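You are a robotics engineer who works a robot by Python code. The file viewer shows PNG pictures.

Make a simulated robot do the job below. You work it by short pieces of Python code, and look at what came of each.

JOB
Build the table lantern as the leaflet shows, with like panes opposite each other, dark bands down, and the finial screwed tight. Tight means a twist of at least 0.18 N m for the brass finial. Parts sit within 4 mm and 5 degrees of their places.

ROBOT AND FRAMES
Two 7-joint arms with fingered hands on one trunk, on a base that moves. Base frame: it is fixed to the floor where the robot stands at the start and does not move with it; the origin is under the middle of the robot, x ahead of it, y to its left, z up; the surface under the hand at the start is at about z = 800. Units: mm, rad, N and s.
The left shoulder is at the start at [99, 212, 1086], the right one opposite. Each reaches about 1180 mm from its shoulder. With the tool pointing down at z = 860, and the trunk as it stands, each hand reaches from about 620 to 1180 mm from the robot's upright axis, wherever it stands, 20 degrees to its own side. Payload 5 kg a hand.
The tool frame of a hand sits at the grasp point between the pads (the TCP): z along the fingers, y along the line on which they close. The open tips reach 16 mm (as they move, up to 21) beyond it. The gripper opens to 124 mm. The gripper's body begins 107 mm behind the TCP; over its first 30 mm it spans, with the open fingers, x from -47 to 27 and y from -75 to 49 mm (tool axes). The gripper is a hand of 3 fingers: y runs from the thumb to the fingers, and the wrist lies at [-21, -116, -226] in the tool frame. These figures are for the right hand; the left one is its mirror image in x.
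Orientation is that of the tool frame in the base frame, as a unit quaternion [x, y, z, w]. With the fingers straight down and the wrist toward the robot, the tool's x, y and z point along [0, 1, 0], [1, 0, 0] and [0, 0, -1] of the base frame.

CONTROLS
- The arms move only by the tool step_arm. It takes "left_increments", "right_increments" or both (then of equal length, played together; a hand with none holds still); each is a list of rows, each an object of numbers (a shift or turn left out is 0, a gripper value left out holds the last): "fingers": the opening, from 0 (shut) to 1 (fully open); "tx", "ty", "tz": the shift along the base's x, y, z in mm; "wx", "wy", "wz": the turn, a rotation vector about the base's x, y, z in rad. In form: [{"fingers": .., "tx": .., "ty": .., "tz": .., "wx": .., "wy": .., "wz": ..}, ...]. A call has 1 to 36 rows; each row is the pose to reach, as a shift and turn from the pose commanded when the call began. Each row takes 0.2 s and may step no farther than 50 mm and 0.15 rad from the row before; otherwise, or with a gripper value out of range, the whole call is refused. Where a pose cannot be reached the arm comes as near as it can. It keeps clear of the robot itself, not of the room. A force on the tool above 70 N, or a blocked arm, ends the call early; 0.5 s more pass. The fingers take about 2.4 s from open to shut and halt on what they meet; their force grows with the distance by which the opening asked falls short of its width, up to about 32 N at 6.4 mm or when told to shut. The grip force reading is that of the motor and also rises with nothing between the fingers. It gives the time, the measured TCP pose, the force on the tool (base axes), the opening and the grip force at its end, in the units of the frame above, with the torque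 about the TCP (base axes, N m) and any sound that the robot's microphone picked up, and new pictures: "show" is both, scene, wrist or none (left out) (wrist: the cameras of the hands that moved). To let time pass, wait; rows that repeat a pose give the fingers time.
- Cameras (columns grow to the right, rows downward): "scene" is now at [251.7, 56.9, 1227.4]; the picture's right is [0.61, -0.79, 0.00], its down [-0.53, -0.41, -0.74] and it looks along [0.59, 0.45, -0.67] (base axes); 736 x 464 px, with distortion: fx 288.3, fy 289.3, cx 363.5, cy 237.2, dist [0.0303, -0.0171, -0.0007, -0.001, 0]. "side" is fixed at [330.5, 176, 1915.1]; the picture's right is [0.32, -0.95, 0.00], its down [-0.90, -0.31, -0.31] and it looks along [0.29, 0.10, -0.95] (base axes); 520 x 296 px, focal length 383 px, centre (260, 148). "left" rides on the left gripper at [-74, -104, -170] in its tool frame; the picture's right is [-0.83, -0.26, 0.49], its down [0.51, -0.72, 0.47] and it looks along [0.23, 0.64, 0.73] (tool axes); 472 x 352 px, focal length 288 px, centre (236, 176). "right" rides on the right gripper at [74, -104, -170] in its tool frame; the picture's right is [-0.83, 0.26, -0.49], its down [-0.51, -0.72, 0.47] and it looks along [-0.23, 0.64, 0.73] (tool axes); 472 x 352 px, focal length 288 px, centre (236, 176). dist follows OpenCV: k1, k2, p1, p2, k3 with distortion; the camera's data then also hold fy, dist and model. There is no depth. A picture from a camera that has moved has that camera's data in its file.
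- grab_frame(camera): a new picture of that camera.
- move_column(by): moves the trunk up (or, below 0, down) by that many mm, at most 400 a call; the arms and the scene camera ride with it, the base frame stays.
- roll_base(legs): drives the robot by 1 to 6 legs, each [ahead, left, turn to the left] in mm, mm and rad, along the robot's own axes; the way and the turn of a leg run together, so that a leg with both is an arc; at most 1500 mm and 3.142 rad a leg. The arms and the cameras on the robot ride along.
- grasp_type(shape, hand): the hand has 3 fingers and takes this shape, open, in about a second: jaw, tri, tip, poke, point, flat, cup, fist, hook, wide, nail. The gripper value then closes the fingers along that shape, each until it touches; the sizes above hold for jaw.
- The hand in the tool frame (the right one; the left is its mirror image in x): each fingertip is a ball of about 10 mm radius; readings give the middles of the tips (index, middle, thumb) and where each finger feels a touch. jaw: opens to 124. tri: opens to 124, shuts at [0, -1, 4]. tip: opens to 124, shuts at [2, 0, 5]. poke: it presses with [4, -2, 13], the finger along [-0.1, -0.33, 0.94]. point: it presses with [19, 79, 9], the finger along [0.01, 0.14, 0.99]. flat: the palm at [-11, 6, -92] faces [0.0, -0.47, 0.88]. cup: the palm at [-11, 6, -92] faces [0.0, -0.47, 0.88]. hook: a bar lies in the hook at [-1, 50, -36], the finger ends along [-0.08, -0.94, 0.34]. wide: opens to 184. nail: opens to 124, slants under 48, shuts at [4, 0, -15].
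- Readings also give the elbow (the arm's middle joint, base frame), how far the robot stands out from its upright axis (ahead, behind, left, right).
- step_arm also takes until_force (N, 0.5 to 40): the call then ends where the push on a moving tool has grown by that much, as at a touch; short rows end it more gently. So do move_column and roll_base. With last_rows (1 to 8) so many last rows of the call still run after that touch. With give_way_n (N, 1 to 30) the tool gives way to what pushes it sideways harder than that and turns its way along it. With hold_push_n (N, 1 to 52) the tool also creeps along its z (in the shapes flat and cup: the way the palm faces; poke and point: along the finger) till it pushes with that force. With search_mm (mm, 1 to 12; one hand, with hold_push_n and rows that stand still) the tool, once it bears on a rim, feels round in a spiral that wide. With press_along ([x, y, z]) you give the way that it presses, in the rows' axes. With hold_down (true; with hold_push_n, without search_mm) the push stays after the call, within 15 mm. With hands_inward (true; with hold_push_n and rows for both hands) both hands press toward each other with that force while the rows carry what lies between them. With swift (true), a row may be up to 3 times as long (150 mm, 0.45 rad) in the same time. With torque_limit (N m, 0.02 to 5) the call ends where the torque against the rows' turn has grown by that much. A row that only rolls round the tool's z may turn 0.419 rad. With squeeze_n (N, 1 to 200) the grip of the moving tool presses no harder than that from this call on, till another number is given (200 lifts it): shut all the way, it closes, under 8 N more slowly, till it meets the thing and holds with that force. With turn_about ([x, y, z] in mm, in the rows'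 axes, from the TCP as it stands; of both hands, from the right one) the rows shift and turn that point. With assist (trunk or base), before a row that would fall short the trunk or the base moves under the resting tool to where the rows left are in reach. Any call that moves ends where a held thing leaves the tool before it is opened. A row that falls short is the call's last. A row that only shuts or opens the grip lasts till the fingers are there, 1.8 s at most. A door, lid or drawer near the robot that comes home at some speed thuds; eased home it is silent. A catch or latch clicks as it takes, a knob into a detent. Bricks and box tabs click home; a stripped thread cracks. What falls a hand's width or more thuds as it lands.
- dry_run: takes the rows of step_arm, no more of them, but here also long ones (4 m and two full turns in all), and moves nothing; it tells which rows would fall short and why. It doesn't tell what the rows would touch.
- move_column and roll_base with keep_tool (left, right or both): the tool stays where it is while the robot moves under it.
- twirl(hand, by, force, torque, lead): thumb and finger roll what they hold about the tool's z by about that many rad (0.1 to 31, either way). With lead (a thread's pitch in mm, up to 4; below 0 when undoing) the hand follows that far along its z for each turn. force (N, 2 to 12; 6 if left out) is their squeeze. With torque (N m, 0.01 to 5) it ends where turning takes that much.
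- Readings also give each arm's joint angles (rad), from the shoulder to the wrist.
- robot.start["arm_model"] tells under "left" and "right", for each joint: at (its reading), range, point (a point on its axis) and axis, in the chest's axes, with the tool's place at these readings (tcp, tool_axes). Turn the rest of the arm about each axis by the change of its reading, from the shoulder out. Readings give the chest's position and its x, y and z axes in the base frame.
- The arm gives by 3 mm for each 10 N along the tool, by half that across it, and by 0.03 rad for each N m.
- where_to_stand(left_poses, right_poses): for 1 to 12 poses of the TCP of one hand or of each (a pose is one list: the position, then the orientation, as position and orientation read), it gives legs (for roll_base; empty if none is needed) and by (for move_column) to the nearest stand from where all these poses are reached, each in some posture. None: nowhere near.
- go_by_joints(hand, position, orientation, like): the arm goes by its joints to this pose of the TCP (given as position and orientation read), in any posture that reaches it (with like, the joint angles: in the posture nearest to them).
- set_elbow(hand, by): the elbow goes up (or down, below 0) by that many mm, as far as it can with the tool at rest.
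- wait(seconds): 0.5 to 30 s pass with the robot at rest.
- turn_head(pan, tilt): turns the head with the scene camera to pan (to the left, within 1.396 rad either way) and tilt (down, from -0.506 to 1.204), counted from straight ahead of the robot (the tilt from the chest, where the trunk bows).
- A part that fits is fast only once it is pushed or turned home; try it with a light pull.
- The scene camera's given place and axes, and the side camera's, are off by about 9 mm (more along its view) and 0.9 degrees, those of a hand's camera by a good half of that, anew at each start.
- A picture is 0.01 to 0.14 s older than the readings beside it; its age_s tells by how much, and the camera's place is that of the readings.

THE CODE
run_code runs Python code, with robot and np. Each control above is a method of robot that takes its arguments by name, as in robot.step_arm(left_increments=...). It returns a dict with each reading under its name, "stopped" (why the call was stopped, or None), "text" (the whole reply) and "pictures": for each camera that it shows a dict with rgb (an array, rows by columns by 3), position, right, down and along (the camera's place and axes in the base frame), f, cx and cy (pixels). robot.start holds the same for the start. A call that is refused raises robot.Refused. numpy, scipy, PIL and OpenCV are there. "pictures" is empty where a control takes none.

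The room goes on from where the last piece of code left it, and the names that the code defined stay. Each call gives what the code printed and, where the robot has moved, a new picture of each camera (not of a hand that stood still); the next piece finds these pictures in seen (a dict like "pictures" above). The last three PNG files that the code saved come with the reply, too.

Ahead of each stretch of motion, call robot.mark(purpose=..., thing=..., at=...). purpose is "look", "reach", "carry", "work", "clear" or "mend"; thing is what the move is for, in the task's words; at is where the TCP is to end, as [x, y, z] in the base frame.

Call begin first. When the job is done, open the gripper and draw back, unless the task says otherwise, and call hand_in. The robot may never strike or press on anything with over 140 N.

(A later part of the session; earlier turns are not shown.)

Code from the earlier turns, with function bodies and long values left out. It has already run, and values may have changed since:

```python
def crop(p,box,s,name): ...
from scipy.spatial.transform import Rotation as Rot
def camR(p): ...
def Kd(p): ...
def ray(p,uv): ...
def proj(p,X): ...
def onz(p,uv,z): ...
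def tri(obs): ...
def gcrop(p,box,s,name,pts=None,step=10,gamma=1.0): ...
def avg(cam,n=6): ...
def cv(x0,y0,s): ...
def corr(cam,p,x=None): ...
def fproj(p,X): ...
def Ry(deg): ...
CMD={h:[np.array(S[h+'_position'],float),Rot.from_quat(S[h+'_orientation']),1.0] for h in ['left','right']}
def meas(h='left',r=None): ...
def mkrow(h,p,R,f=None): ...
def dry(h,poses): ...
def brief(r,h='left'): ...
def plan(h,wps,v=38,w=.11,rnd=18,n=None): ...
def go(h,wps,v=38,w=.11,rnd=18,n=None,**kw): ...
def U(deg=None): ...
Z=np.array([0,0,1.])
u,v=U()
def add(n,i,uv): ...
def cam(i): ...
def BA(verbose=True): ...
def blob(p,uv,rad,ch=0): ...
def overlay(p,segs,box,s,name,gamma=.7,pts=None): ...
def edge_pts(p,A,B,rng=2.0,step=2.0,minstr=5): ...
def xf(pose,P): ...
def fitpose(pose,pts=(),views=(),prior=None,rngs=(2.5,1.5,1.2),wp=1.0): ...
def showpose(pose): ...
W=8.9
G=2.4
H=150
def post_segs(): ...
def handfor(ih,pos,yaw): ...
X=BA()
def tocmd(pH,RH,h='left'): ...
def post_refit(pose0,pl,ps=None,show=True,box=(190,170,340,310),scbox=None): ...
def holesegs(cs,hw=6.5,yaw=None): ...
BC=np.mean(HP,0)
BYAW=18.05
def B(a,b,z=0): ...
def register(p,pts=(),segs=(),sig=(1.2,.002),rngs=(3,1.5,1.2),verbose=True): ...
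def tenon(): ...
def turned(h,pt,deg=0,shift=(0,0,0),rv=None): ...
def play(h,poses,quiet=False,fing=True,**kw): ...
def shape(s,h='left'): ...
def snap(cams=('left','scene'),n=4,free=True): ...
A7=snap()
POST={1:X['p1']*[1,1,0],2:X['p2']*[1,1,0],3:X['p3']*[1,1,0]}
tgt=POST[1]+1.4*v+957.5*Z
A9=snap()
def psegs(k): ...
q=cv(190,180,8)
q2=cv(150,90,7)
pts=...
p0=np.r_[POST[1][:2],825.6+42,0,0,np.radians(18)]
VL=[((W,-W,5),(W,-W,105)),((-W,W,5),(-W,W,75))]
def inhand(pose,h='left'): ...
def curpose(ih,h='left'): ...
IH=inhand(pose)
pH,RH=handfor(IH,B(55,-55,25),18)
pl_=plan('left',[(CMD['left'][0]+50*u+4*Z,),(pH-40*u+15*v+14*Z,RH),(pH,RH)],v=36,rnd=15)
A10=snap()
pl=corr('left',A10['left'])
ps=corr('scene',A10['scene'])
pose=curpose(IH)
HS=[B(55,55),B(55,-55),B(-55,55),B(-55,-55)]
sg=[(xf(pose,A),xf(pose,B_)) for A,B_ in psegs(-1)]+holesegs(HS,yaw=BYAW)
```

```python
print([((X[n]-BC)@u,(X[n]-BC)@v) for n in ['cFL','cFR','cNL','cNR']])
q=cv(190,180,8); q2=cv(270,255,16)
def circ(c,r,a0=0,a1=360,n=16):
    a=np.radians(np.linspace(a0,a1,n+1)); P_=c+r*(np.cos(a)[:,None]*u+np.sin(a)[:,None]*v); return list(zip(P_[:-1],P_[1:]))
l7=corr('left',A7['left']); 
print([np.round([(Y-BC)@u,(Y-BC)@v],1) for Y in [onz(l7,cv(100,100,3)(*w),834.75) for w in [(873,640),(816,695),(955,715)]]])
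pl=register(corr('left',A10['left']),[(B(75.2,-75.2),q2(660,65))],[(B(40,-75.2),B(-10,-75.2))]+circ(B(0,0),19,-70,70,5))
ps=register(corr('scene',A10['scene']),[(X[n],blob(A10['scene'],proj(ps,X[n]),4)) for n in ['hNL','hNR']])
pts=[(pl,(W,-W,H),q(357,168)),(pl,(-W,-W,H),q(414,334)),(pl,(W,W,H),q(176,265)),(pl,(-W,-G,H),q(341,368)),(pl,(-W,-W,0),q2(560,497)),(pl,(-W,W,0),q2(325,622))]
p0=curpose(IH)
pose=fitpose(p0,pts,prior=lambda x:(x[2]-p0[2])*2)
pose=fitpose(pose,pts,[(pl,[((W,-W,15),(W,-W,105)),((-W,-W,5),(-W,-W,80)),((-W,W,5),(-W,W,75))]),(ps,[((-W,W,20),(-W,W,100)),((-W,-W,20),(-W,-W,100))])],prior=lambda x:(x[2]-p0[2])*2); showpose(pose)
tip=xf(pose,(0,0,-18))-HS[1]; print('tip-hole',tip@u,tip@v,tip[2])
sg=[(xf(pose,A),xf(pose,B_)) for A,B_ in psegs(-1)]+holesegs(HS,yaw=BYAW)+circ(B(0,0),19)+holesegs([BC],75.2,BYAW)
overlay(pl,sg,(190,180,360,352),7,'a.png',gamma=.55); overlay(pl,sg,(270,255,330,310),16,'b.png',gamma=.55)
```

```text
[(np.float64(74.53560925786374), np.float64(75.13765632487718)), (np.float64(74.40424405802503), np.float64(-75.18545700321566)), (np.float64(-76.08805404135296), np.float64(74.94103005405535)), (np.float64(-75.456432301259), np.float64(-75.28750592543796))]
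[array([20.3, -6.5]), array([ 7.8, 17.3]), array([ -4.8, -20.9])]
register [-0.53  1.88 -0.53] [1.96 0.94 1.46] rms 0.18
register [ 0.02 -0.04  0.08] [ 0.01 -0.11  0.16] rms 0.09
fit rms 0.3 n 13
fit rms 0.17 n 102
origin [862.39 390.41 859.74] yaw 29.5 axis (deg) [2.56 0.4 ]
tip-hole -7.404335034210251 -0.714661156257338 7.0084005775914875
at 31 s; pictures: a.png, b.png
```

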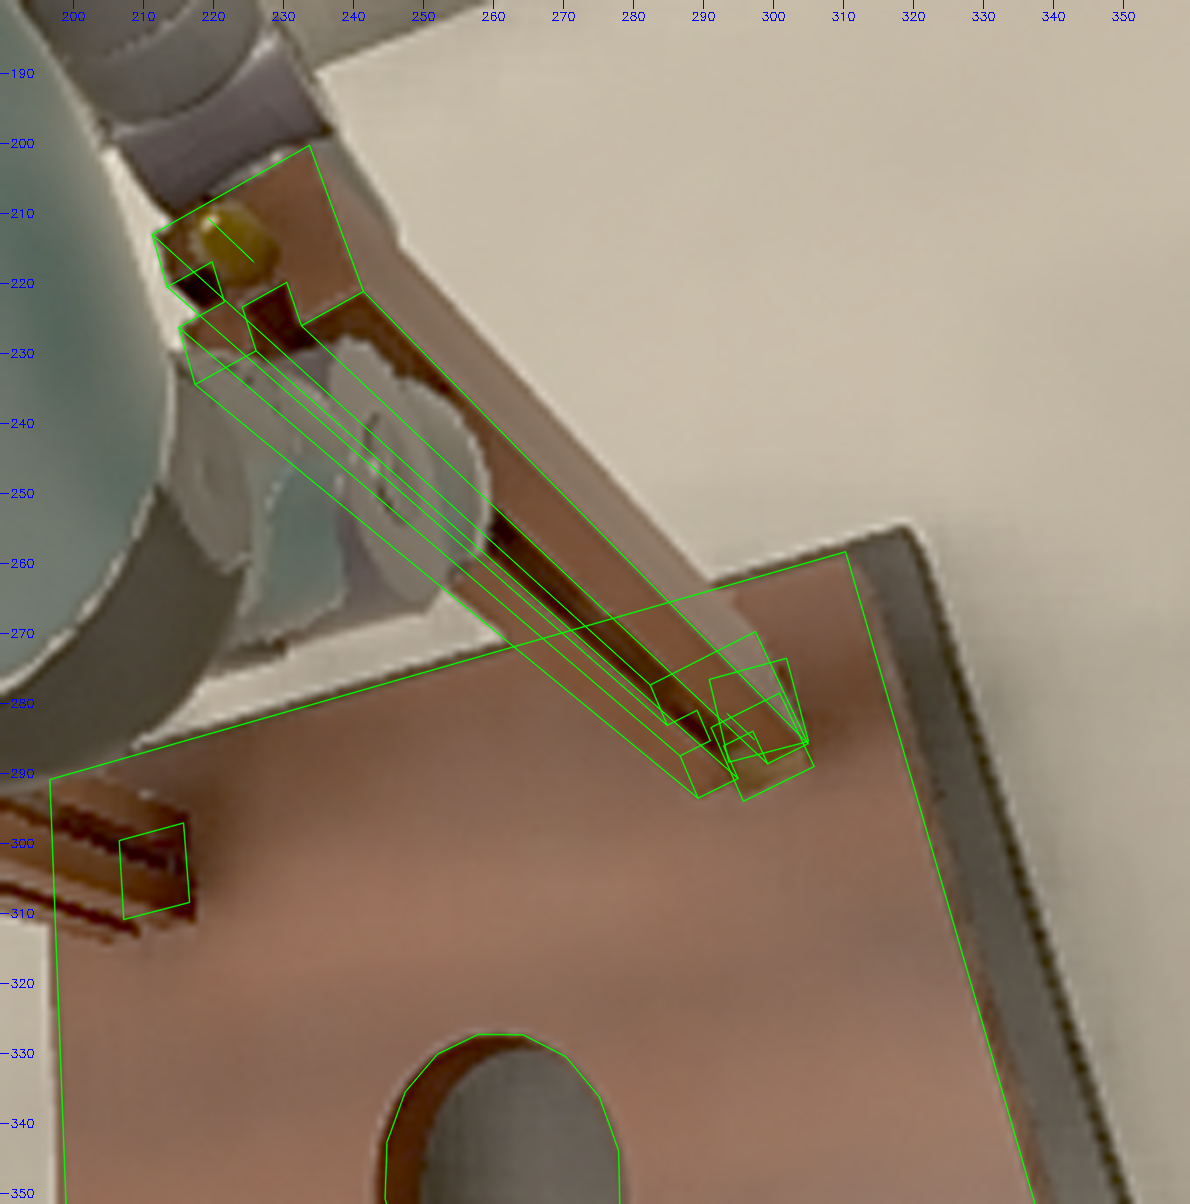

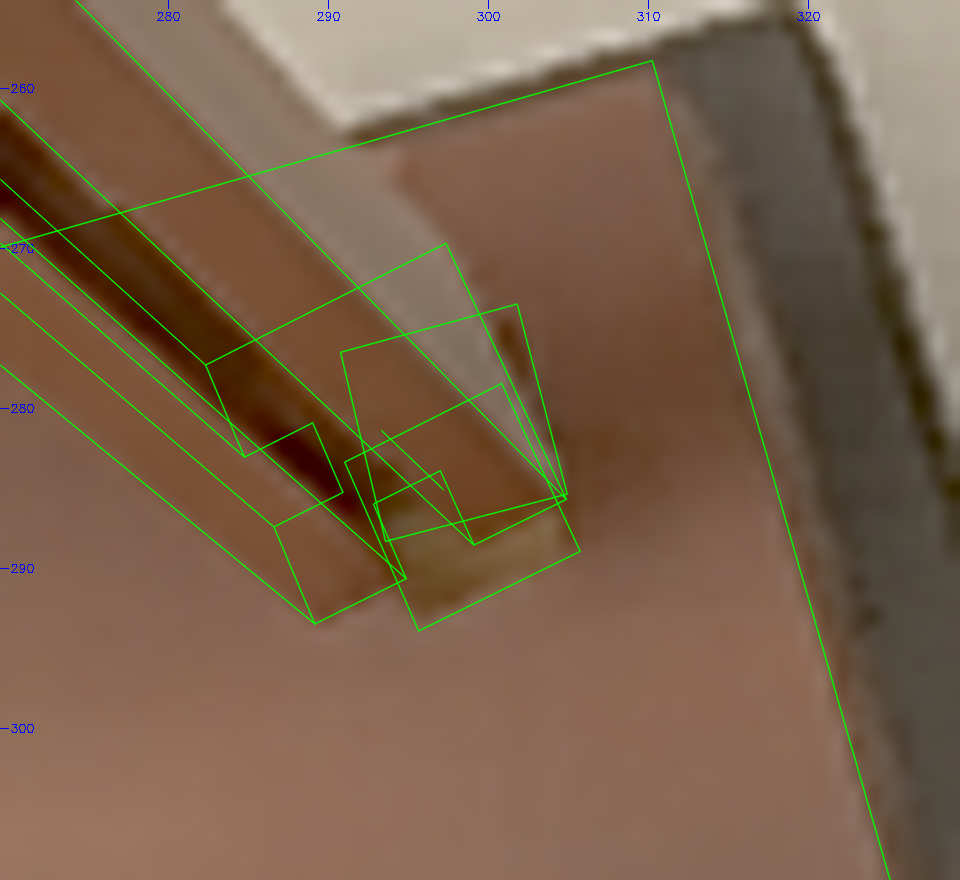

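```python
IH=inhand(pose)
pH,RH=handfor(IH,HS[1]-.7*u+22.5*Z,18)
r=go('left',[(pH,RH)],n=4)
A11=snap(); pl=corr('left',A11['left']); ps=corr('scene',A11['scene']); pose=curpose(IH)
sg=[(xf(pose,A),xf(pose,B_)) for A,B_ in psegs(-1)]+holesegs(HS,yaw=BYAW)
overlay(pl,sg,(190,180,340,310),8,'a.png',gamma=.55); overlay(ps,sg,(380,125,430,185),14,'b.png',gamma=.55)
gcrop(A11['left'],(270,255,330,310),16,'c.png',gamma=.55,step=5)
```

```text
t=31.9 stop=None left p=[869.6 395.1 988.4] yaw=15.4 z_axis=[0.072, -0.07, -0.995] F=[-0.6, 0.3, -0.6] T=[0.03, -0.05, 0.01] open=10.4 grip=25.1
    left_fingertips: [[-3.4, 13.5, 5.8], [13.6, -2.8, -71.0], [-2.4, -15.4, 3.2]]
    left_touch: [[-3.1, 7.3, 5.3], -, [-2.0, -9.7, 3.3]]
    left joints allow a turn about the tool's z of: [2.618, -1.92]
at 32 s; pictures: scene, left, side, a.png, b.png, c.png
```

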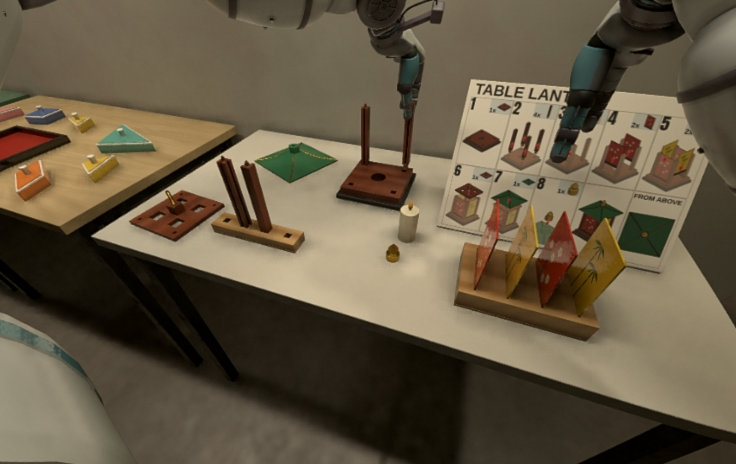

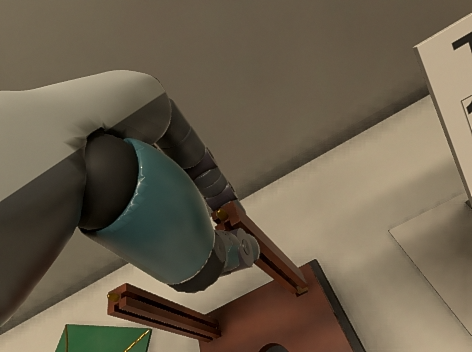

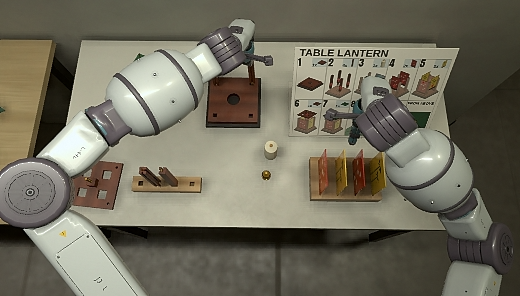

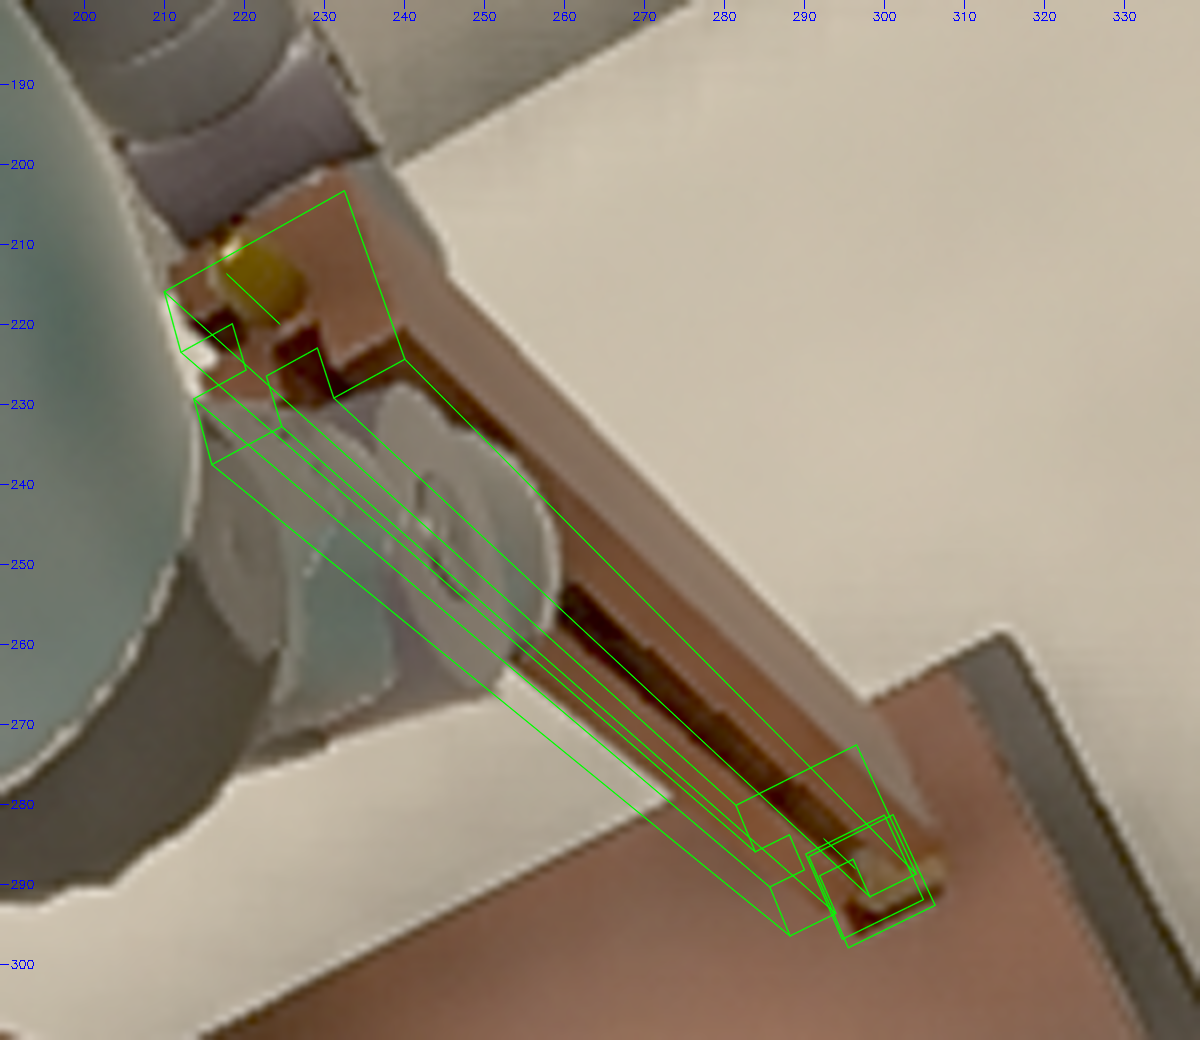

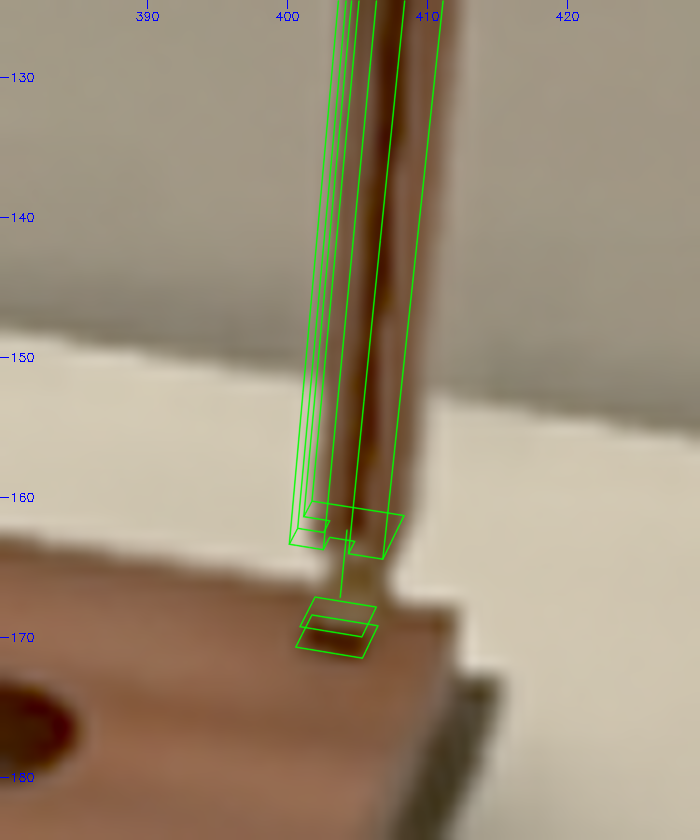

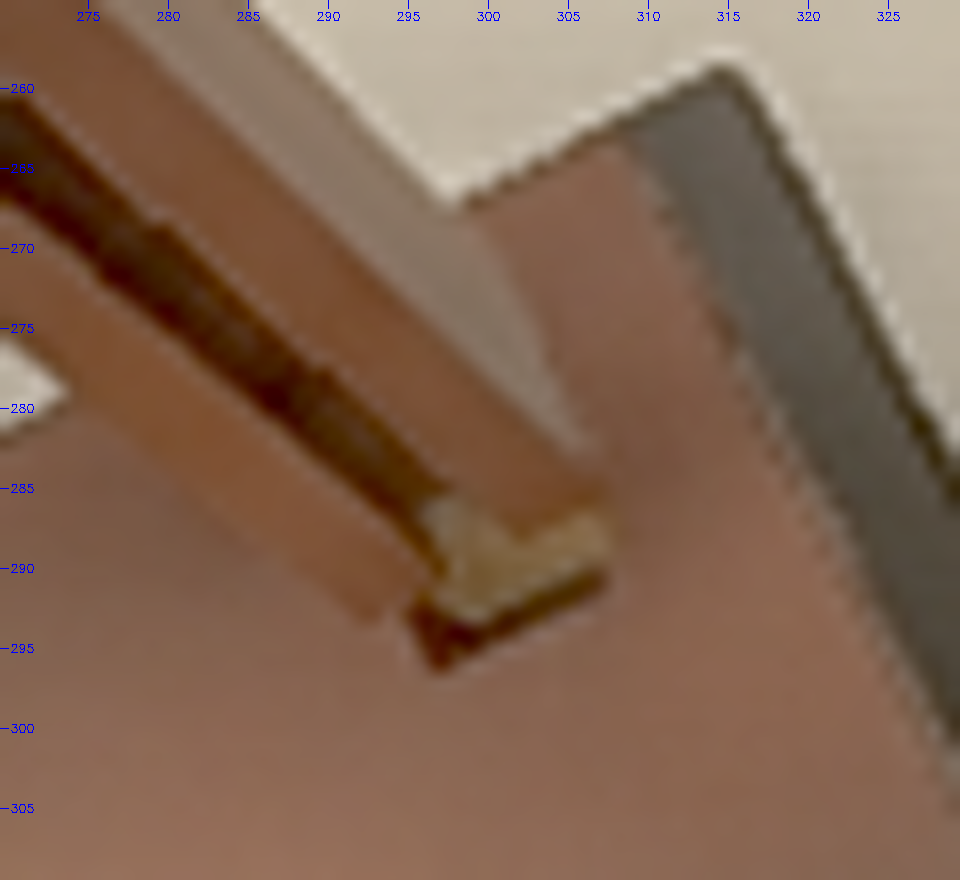

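```python
q2=cv(270,255,16)
def tipoff(pl,hNL,hNR,tNL,tNR,gap):
    a_,b_=onz(pl,hNL,BC[2]),onz(pl,hNR,BC[2]); c_,d_=onz(pl,tNL,BC[2]+gap),onz(pl,tNR,BC[2]+gap)
    wh,wt=np.linalg.norm(a_-b_),np.linalg.norm(c_-d_); e=(c_+d_)/2+wt/2*u-((a_+b_)/2+wh/2*u)
    print('widths',wh,wt,'tip-hole u,v',e@u,e@v,'hole vs model',[((a_+b_)/2+6.5*u-BC)@k for k in (u,v)]); return e*[1,1,0]
e=tipoff(pl,q2(437,675),q2(612,585),q2(470,625),q2(622,550),4.5)
q=cv(190,180,8)
pts=[(pl,(W,-W,H),q(345,168)),(pl,(-W,-W,H),q(403,327)),(pl,(W,W,H),q(166,265)),(pl,(-W,-G,H),q(330,368)),(pl,(-W,W,0),q2(370,627))]
p0=curpose(IH)
pose=fitpose(p0,pts,prior=lambda x:(x[2]-p0[2])*2)
pose=fitpose(pose,pts,[(pl,[((W,-W,15),(W,-W,105)),((-W,-W,5),(-W,-W,80)),((-W,W,5),(-W,W,75))])],prior=lambda x:(x[2]-p0[2])*2); showpose(pose)
tip=xf(pose,(0,0,-18))-HS[1]; print('tip-model hole',tip@u,tip@v,tip[2])
```

```text
widths 13.21421550114164 11.24669877816615 tip-hole u,v -0.6717779472040398 -3.1116988719064387 hole vs model [np.float64(55.693488777060416), np.float64(-56.92896810498113)]
fit rms 0.22 n 11
fit rms 0.15 n 72
origin [869.93 388.76 857.21] yaw 18.9 axis (deg) [0.12 1.69]
tip-model hole -0.14002371323576773 -5.242155899028773 4.471063417109235
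at 32 s; pictures: none, as the robot has not moved
```

```python
p1=CMD['left'][0]+.7*u+3.1*v; R1=CMD['left'][1]
poses=[(p1-dz*Z,R1,None) for dz in [0,1,3,5,8,12,16,20,23,25,27,29]]
r=play('left',poses,fing=False,until_force=10)
print(p1,CMD['left'][0])
A=snap(n=2,free=False)
gcrop(A['left'],(190,180,340,310),8,'a.png',gamma=.55);gcrop(A['scene'],(345,85,430,200),8,'b.png',gamma=.55)
```

```text
t=34.6 stop=None left p=[869.4 398.5 964.7] yaw=15.5 z_axis=[0.074, -0.074, -0.994] F=[0.3, -0.1, 7.8] T=[-0.03, 0.01, 0.05] open=10.1 grip=25.3
    left_fingertips: [[-3.0, 13.3, 4.3], [13.6, -2.8, -71.0], [-0.5, -15.2, 2.3]]
    left_touch: [[-2.8, 7.5, 4.2], -, [-1.0, -11.4, 3.1]]
    left joints allow a turn about the tool's z of: [2.618, -2.094]
[870.15 398.61 989.71] [870.15 398.61 960.71]
at 35 s; pictures: scene, left, side, a.png, b.png
```

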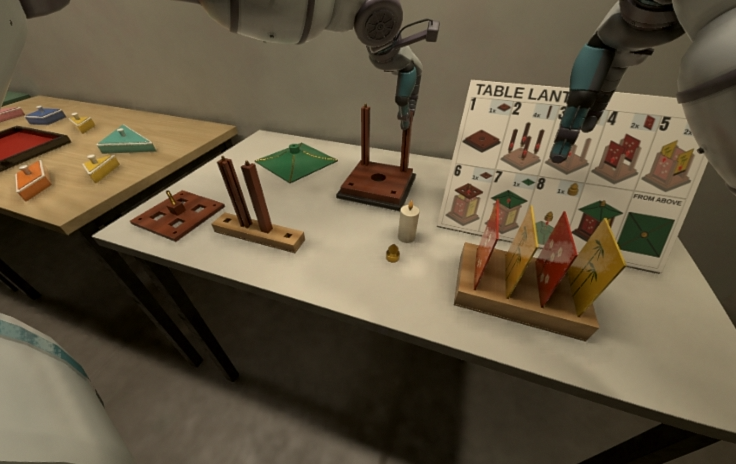

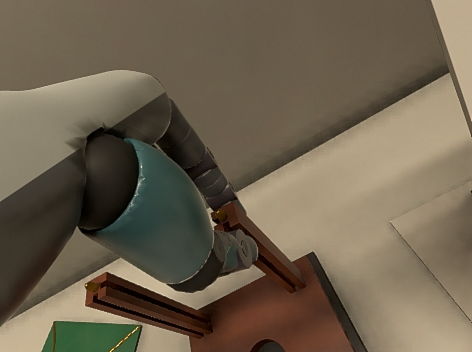

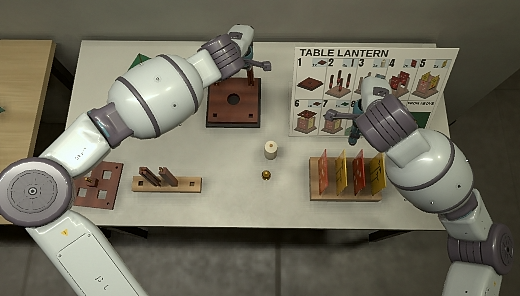

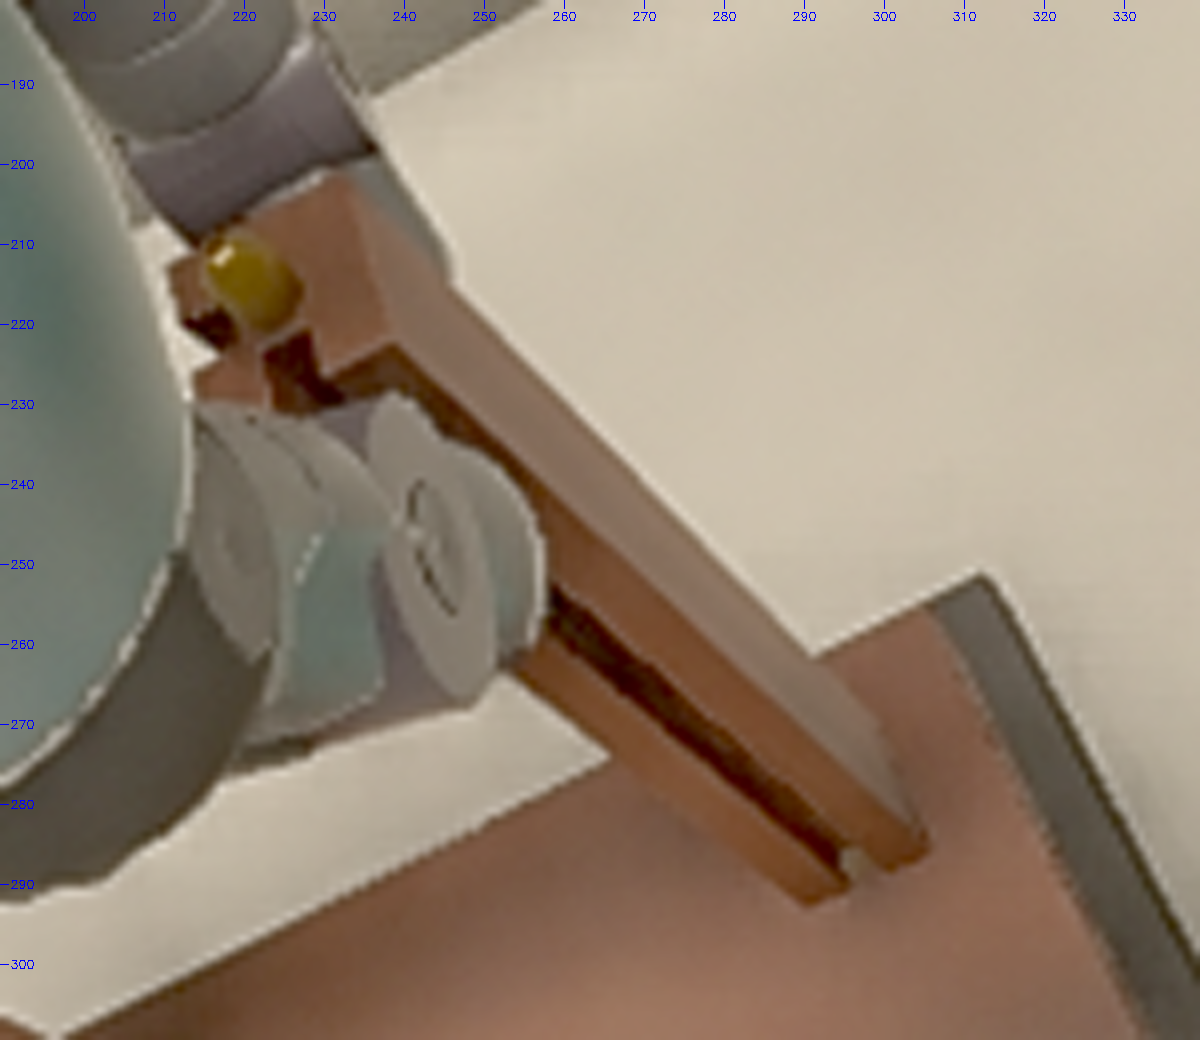

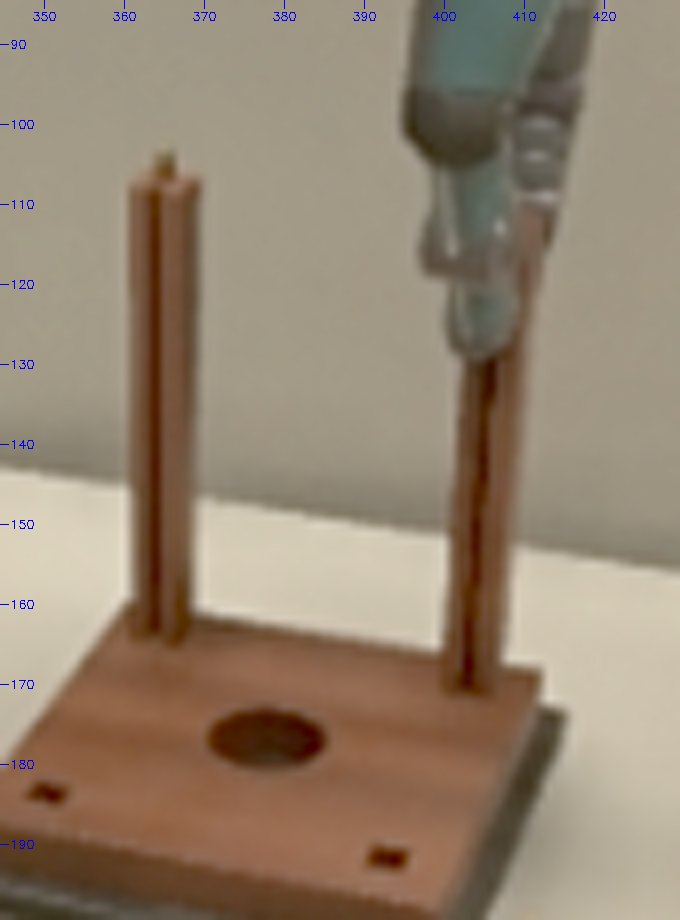

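```python
def release_and(h,wps,up=55,op=.28,unload=4.5,v=40,rnd=14,**kw):
    p,R=CMD[h][0]+unload*Z,CMD[h][1]
    play(h,[(p,R,CMD[h][2]),(p,R,op)],quiet=True)
    return go(h,[(p+up*Z,R,op)]+wps,v=v,rnd=rnd,**kw)
robot.mark(purpose='clear',thing='second post',at=[870,398,1030])
p,R=CMD['left'][0]+4.5*Z,CMD['left'][1]
play('left',[(p,R,0.),(p,R,.28)],quiet=True)
tgt=POST[3]+2.0*v+.8*u+957.5*Z
robot.mark(purpose='reach',thing='third post',at=tgt.tolist())
r=go('left',[(p+78*Z,R,.28),(tgt+75*Z,Ry(18),.28),(tgt,Ry(18),.26)],v=38,rnd=10)
A=snap(n=2); pl=corr('left',A['left'])
pose=np.r_[POST[3][:2],825.6,0,0,np.radians(18)]
overlay(pl,[(xf(pose,a),xf(pose,b)) for a,b in psegs(2)],(190,180,340,310),8,'a.png',gamma=.6)
```

```text
t=40.1 stop=None left p=[492.1 500.2 954.3] yaw=17.8 z_axis=[0.004, 0.002, -1.0] F=[0.4, 0.2, 0.8] T=[-0.01, -0.01, -0.04] open=31.7 grip=0.1
    left_fingertips: [[-2.0, 26.0, 4.6], [12.5, -4.2, -57.4], [-0.4, -28.2, 3.6]]
    left joints allow a turn about the tool's z of: [3.84, -0.873]
at 40 s; pictures: scene, left, side, a.png
```

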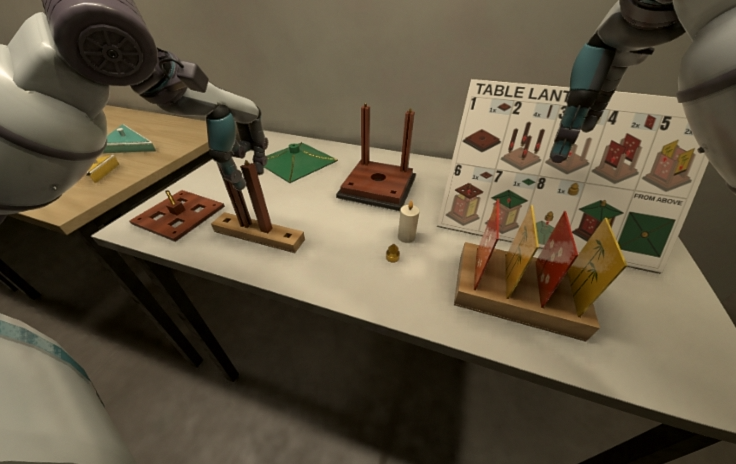

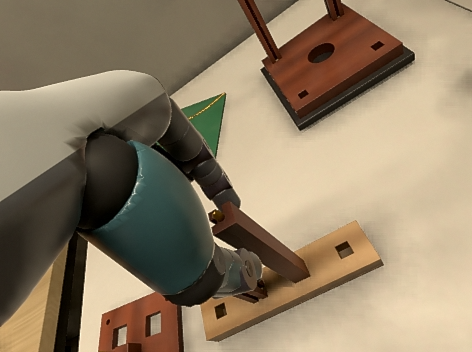

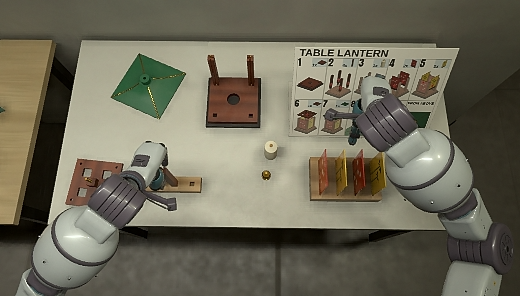

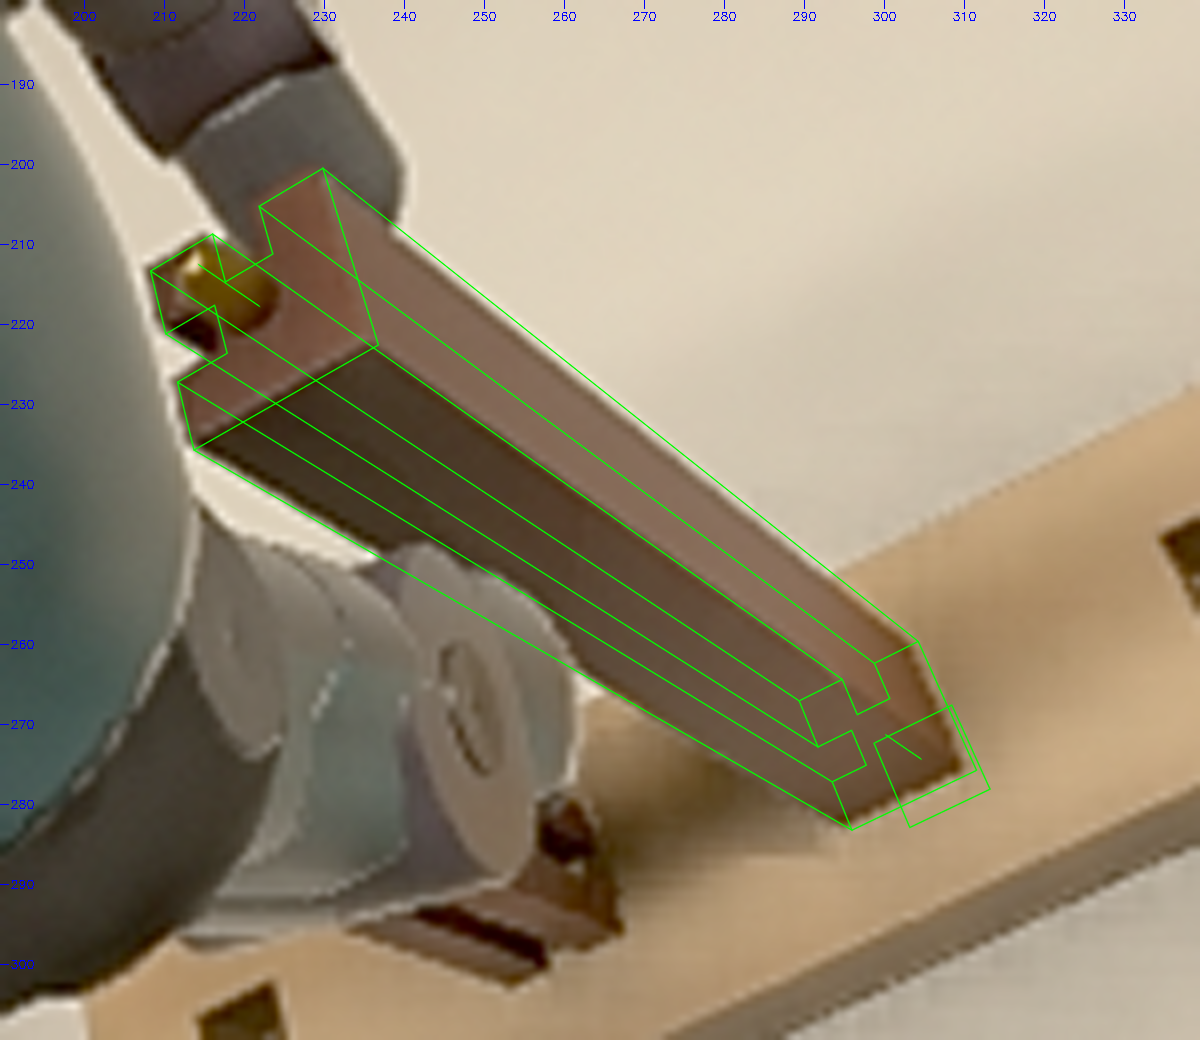

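```python
r=play('left',[(tgt,Ry(18),0.0)],squeeze_n=25,quiet=True)
IH=inhand(np.r_[POST[3][:2],826.6,0,0,np.radians(18)])
pH,RH=handfor(IH,HS[3]+25*Z,18)
robot.mark(purpose='carry',thing='third post',at=(pH-25*Z).tolist())
up=[(tgt+dz*Z,Ry(18),None) for dz in [4,12,24]]
c0=CMD['left'][0].copy(); CMD['left'][0]=tgt+24*Z
rest=plan('left',[(tgt+50*Z+8*u,),(pH-30*u+15*v+16*Z,RH),(pH,RH)],v=36,rnd=10); CMD['left'][0]=c0
r=play('left',up+rest,fing=False)
def hoverlook(k,hs):
    global A,pl,ps,pose
    A=snap(); pl=corr('left',A['left']); ps=corr('scene',A['scene']); pose=curpose(IH)
    sg=[(xf(pose,a),xf(pose,b)) for a,b in psegs(k)]+holesegs(HS,yaw=BYAW)
    gcrop(A['left'],(190,180,340,310),8,'a.png',gamma=.55,pts=proj(pl,hs)); overlay(ps,sg,(325,100,430,205),9,'b.png',gamma=.55)
    gcrop(A['left'],(275,250,335,305),16,'c.png',gamma=.55,step=5)
hoverlook(2,HS[3])
```

```text
t=45.0 stop=None left p=[765.  362.  988.9] yaw=17.7 z_axis=[-0.002, 0.004, -1.0] F=[1.2, 0.2, -0.6] T=[0.01, 0.01, 0.03] open=9.8 grip=25.1
    left_fingertips: [[-4.0, 10.8, 4.4], [12.6, -3.0, -72.0], [0.1, -15.1, 2.9]]
    left_touch: [[-2.2, 6.9, 3.7], -, [0.1, -8.6, 3.3]]
    left joints allow a turn about the tool's z of: [3.665, -2.094]
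at 45 s; pictures: scene, left, side, a.png, b.png, c.png
```

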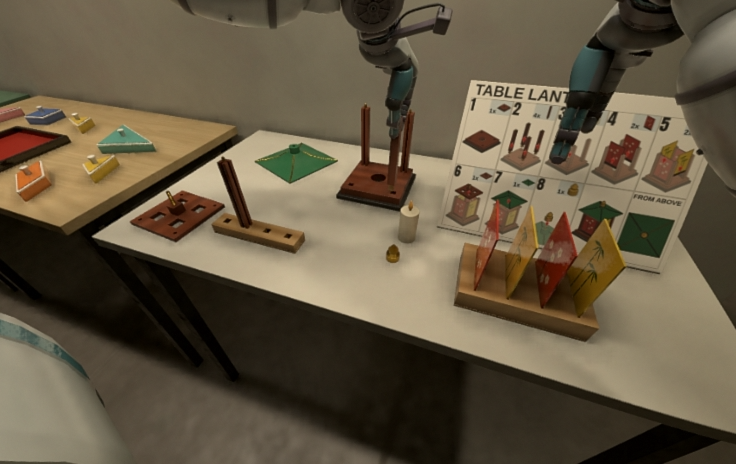

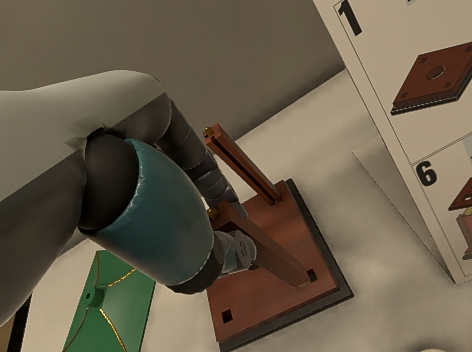

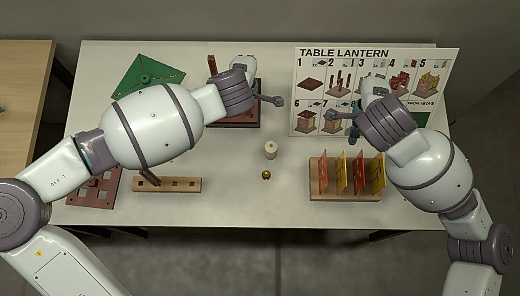

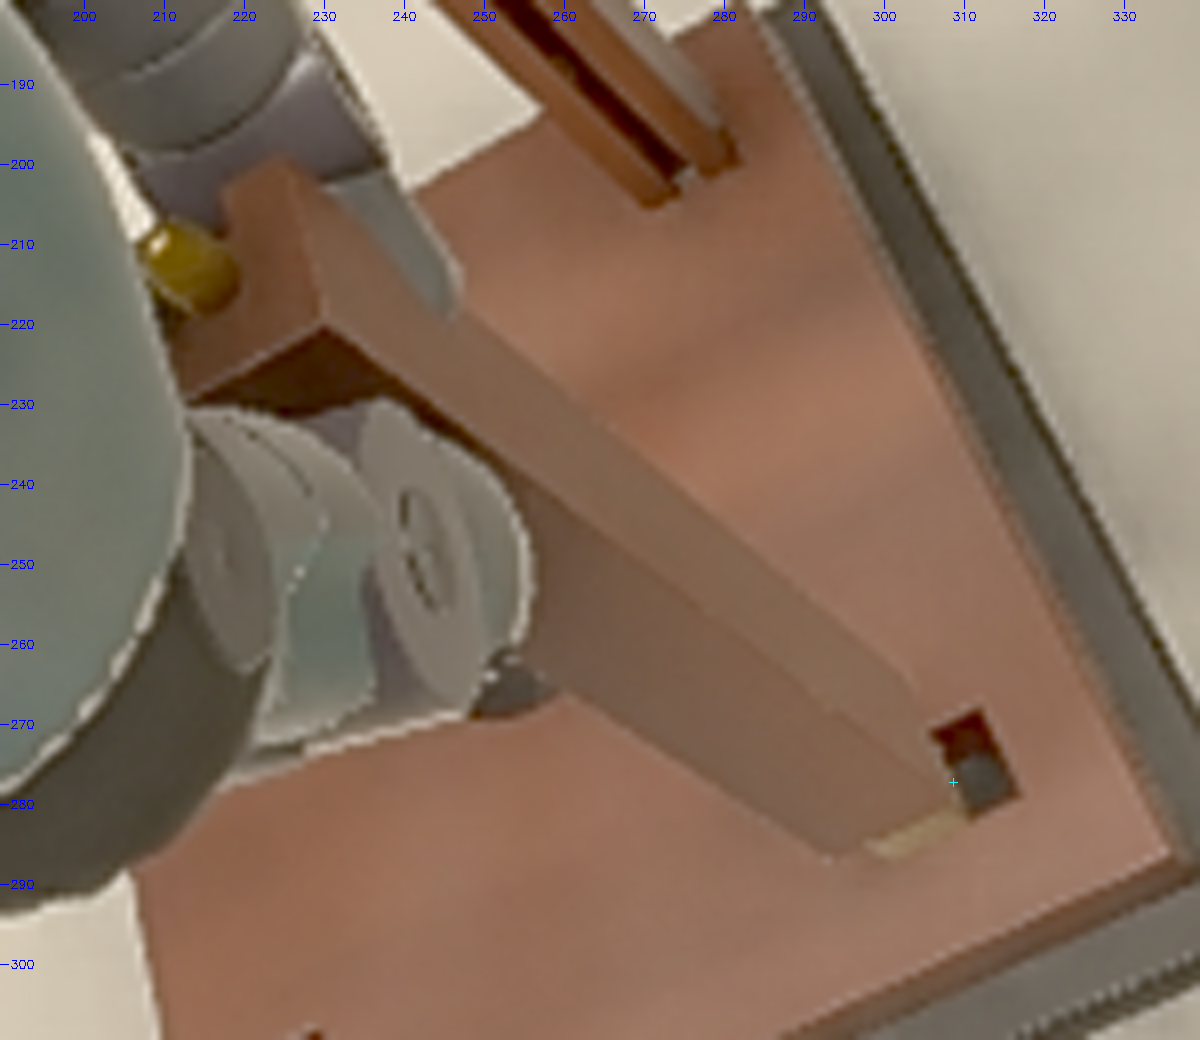

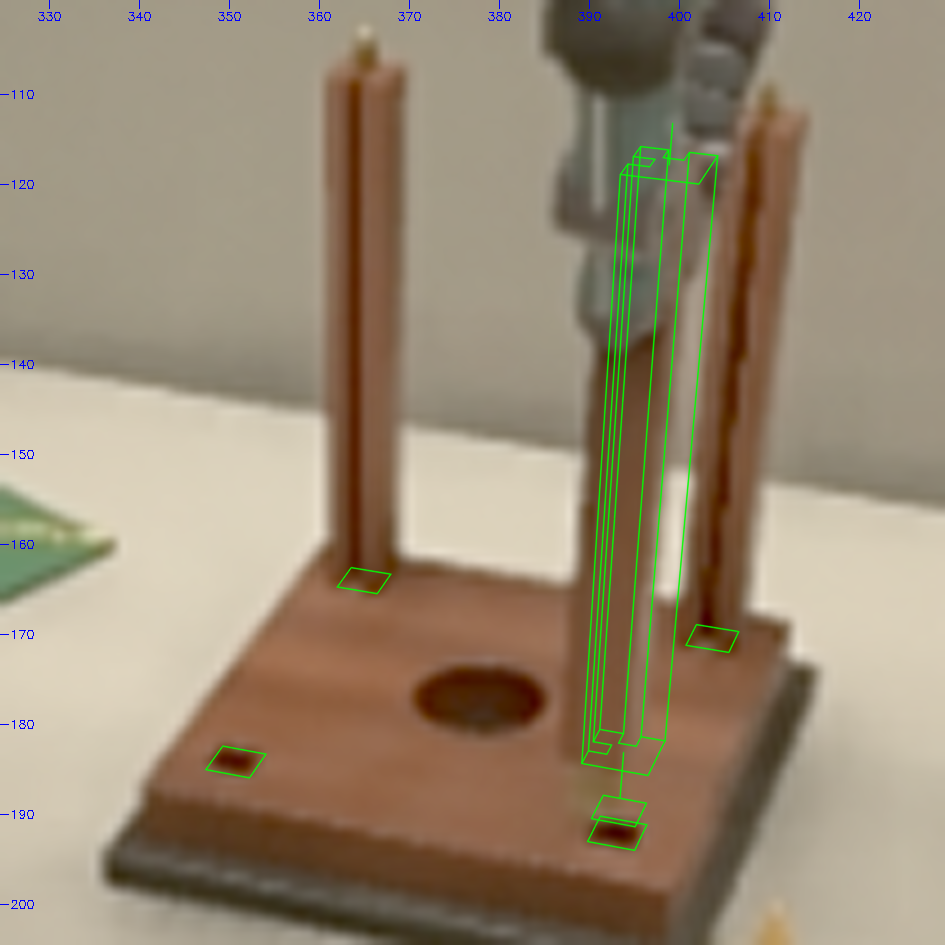

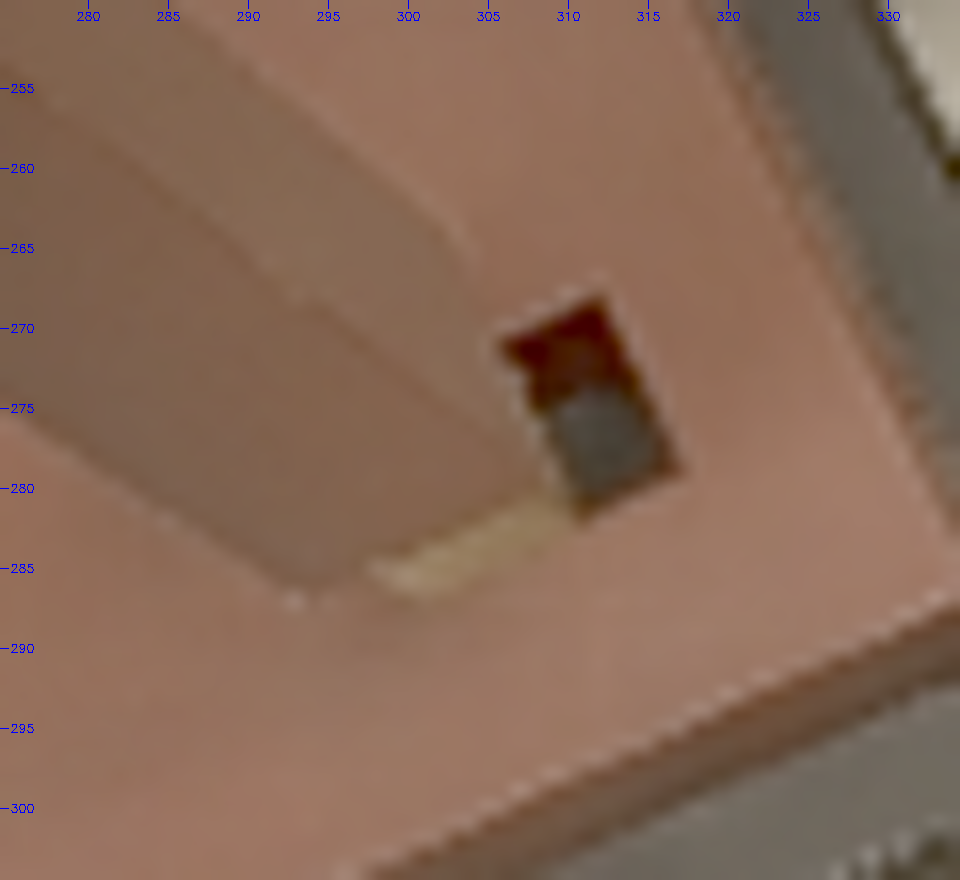

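```python
q=cv(190,180,8); q2=cv(275,250,16)
pl=register(corr('left',A['left']),[(B(-48.5,-61.5),q2(603,290)),(B(-61.5,-61.5),q2(686,473)),(B(-75.5,-75.2),q(1170,850)),(HS[2],blob(A['left'],proj(pl,HS[2]),10))])
pts=[(pl,(W,-W,H),q(284,155)),(pl,(-W,-W,H),q(326,326)),(pl,(W,-G,H),q(221,183)),(pl,(-W,W,0),q2(293,597)),(pl,(-W,-W,0),q2(548,480))]
p0=curpose(IH); p0[2]-=1.0
pose=fitpose(p0,pts,prior=lambda x:(x[2]-p0[2])*2)
pose=fitpose(pose,pts,[(pl,[((W,-W,5),(W,-W,105)),((-W,-W,5),(-W,-W,140)),((-W,W,5),(-W,W,65)),((-W,-W,H),(-W,4,H))])],prior=lambda x:(x[2]-p0[2])*2); showpose(pose)
tip=xf(pose,(0,0,-18))-HS[3]; print('tip-model hole',tip@u,tip@v,tip[2])
tt=(onz(pl,q2(420,602),BC[2]+tip[2])+onz(pl,q2(585,520),BC[2]+tip[2]))/2+5.6*u-HS[3]; print(tt@u,tt@v)
sg=[(xf(pose,a),xf(pose,b)) for a,b in psegs(2)]+holesegs(HS,yaw=BYAW)
overlay(pl,sg,(190,180,340,330),7,'a.png',gamma=.55)
```

```text
register [-0.59  1.7   0.71] [ 0.28  0.03 -1.14] rms 0.22
fit rms 0.24 n 11
fit rms 0.15 n 105
origin [760.33 364.45 858.75] yaw 17.7 axis (deg) [2.34 0.35]
tip-model hole -2.419195821625499 6.221371305903387 6.014402648608666
-2.843178663236763 6.1514548910772495
at 45 s; pictures: a.png
```

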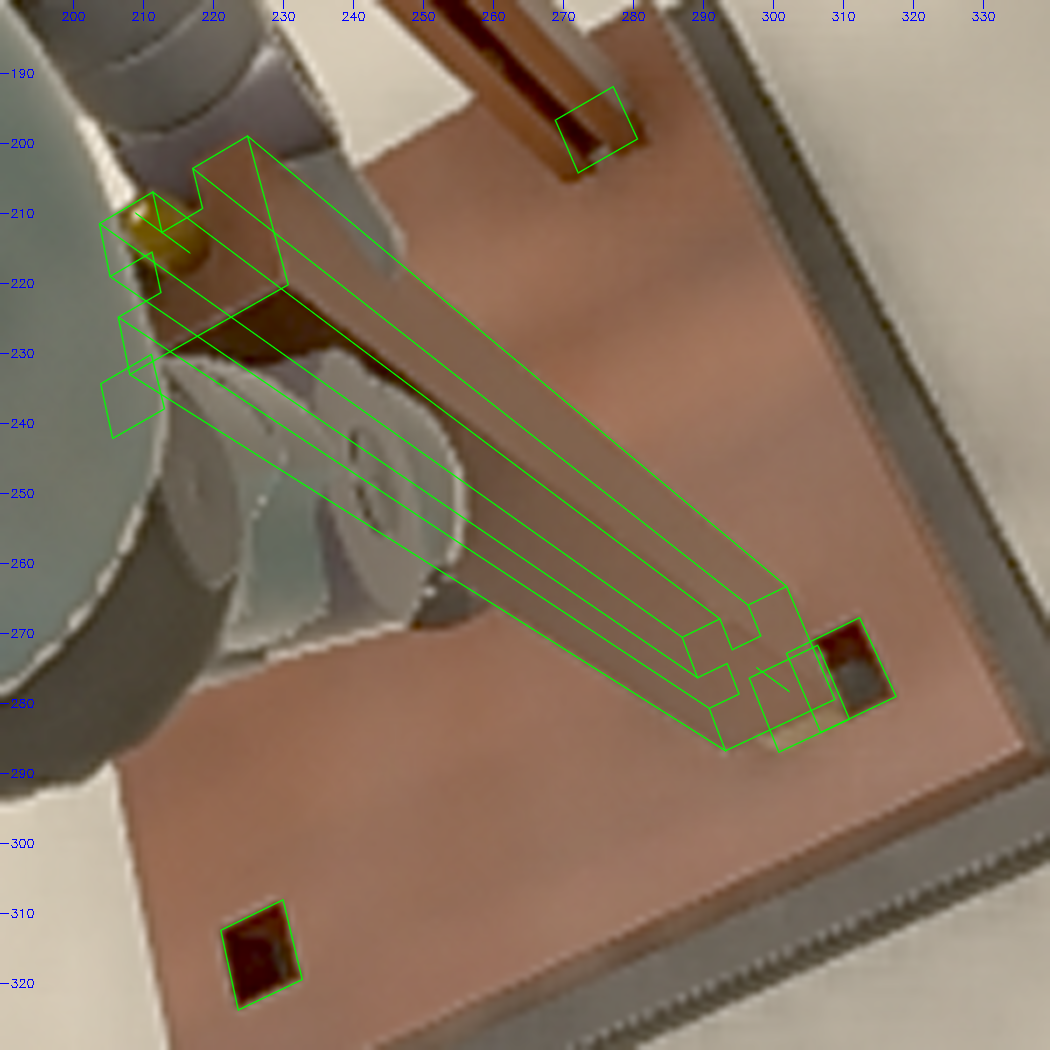

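```python
IH=inhand(pose)
pH,RH=handfor(IH,HS[3]+21.5*Z,18)
r=go('left',[(pH,RH)],n=3)
hoverlook(2,HS[3])
```

```text
t=45.9 stop=None left p=[762.8 355.2 986.2] yaw=18.2 z_axis=[0.039, 0.006, -0.999] F=[0.2, 0.5, -1.0] T=[-0.01, -0.02, -0.03] open=9.8 grip=24.6
    left_fingertips: [[-4.0, 10.8, 4.4], [12.6, -3.0, -72.0], [0.1, -15.1, 2.9]]
    left_touch: [[-2.6, 5.8, 3.8], -, [0.2, -8.6, 3.0]]
    left joints allow a turn about the tool's z of: [3.84, -2.094]
at 46 s; pictures: scene, left, side, a.png, b.png, c.png
```

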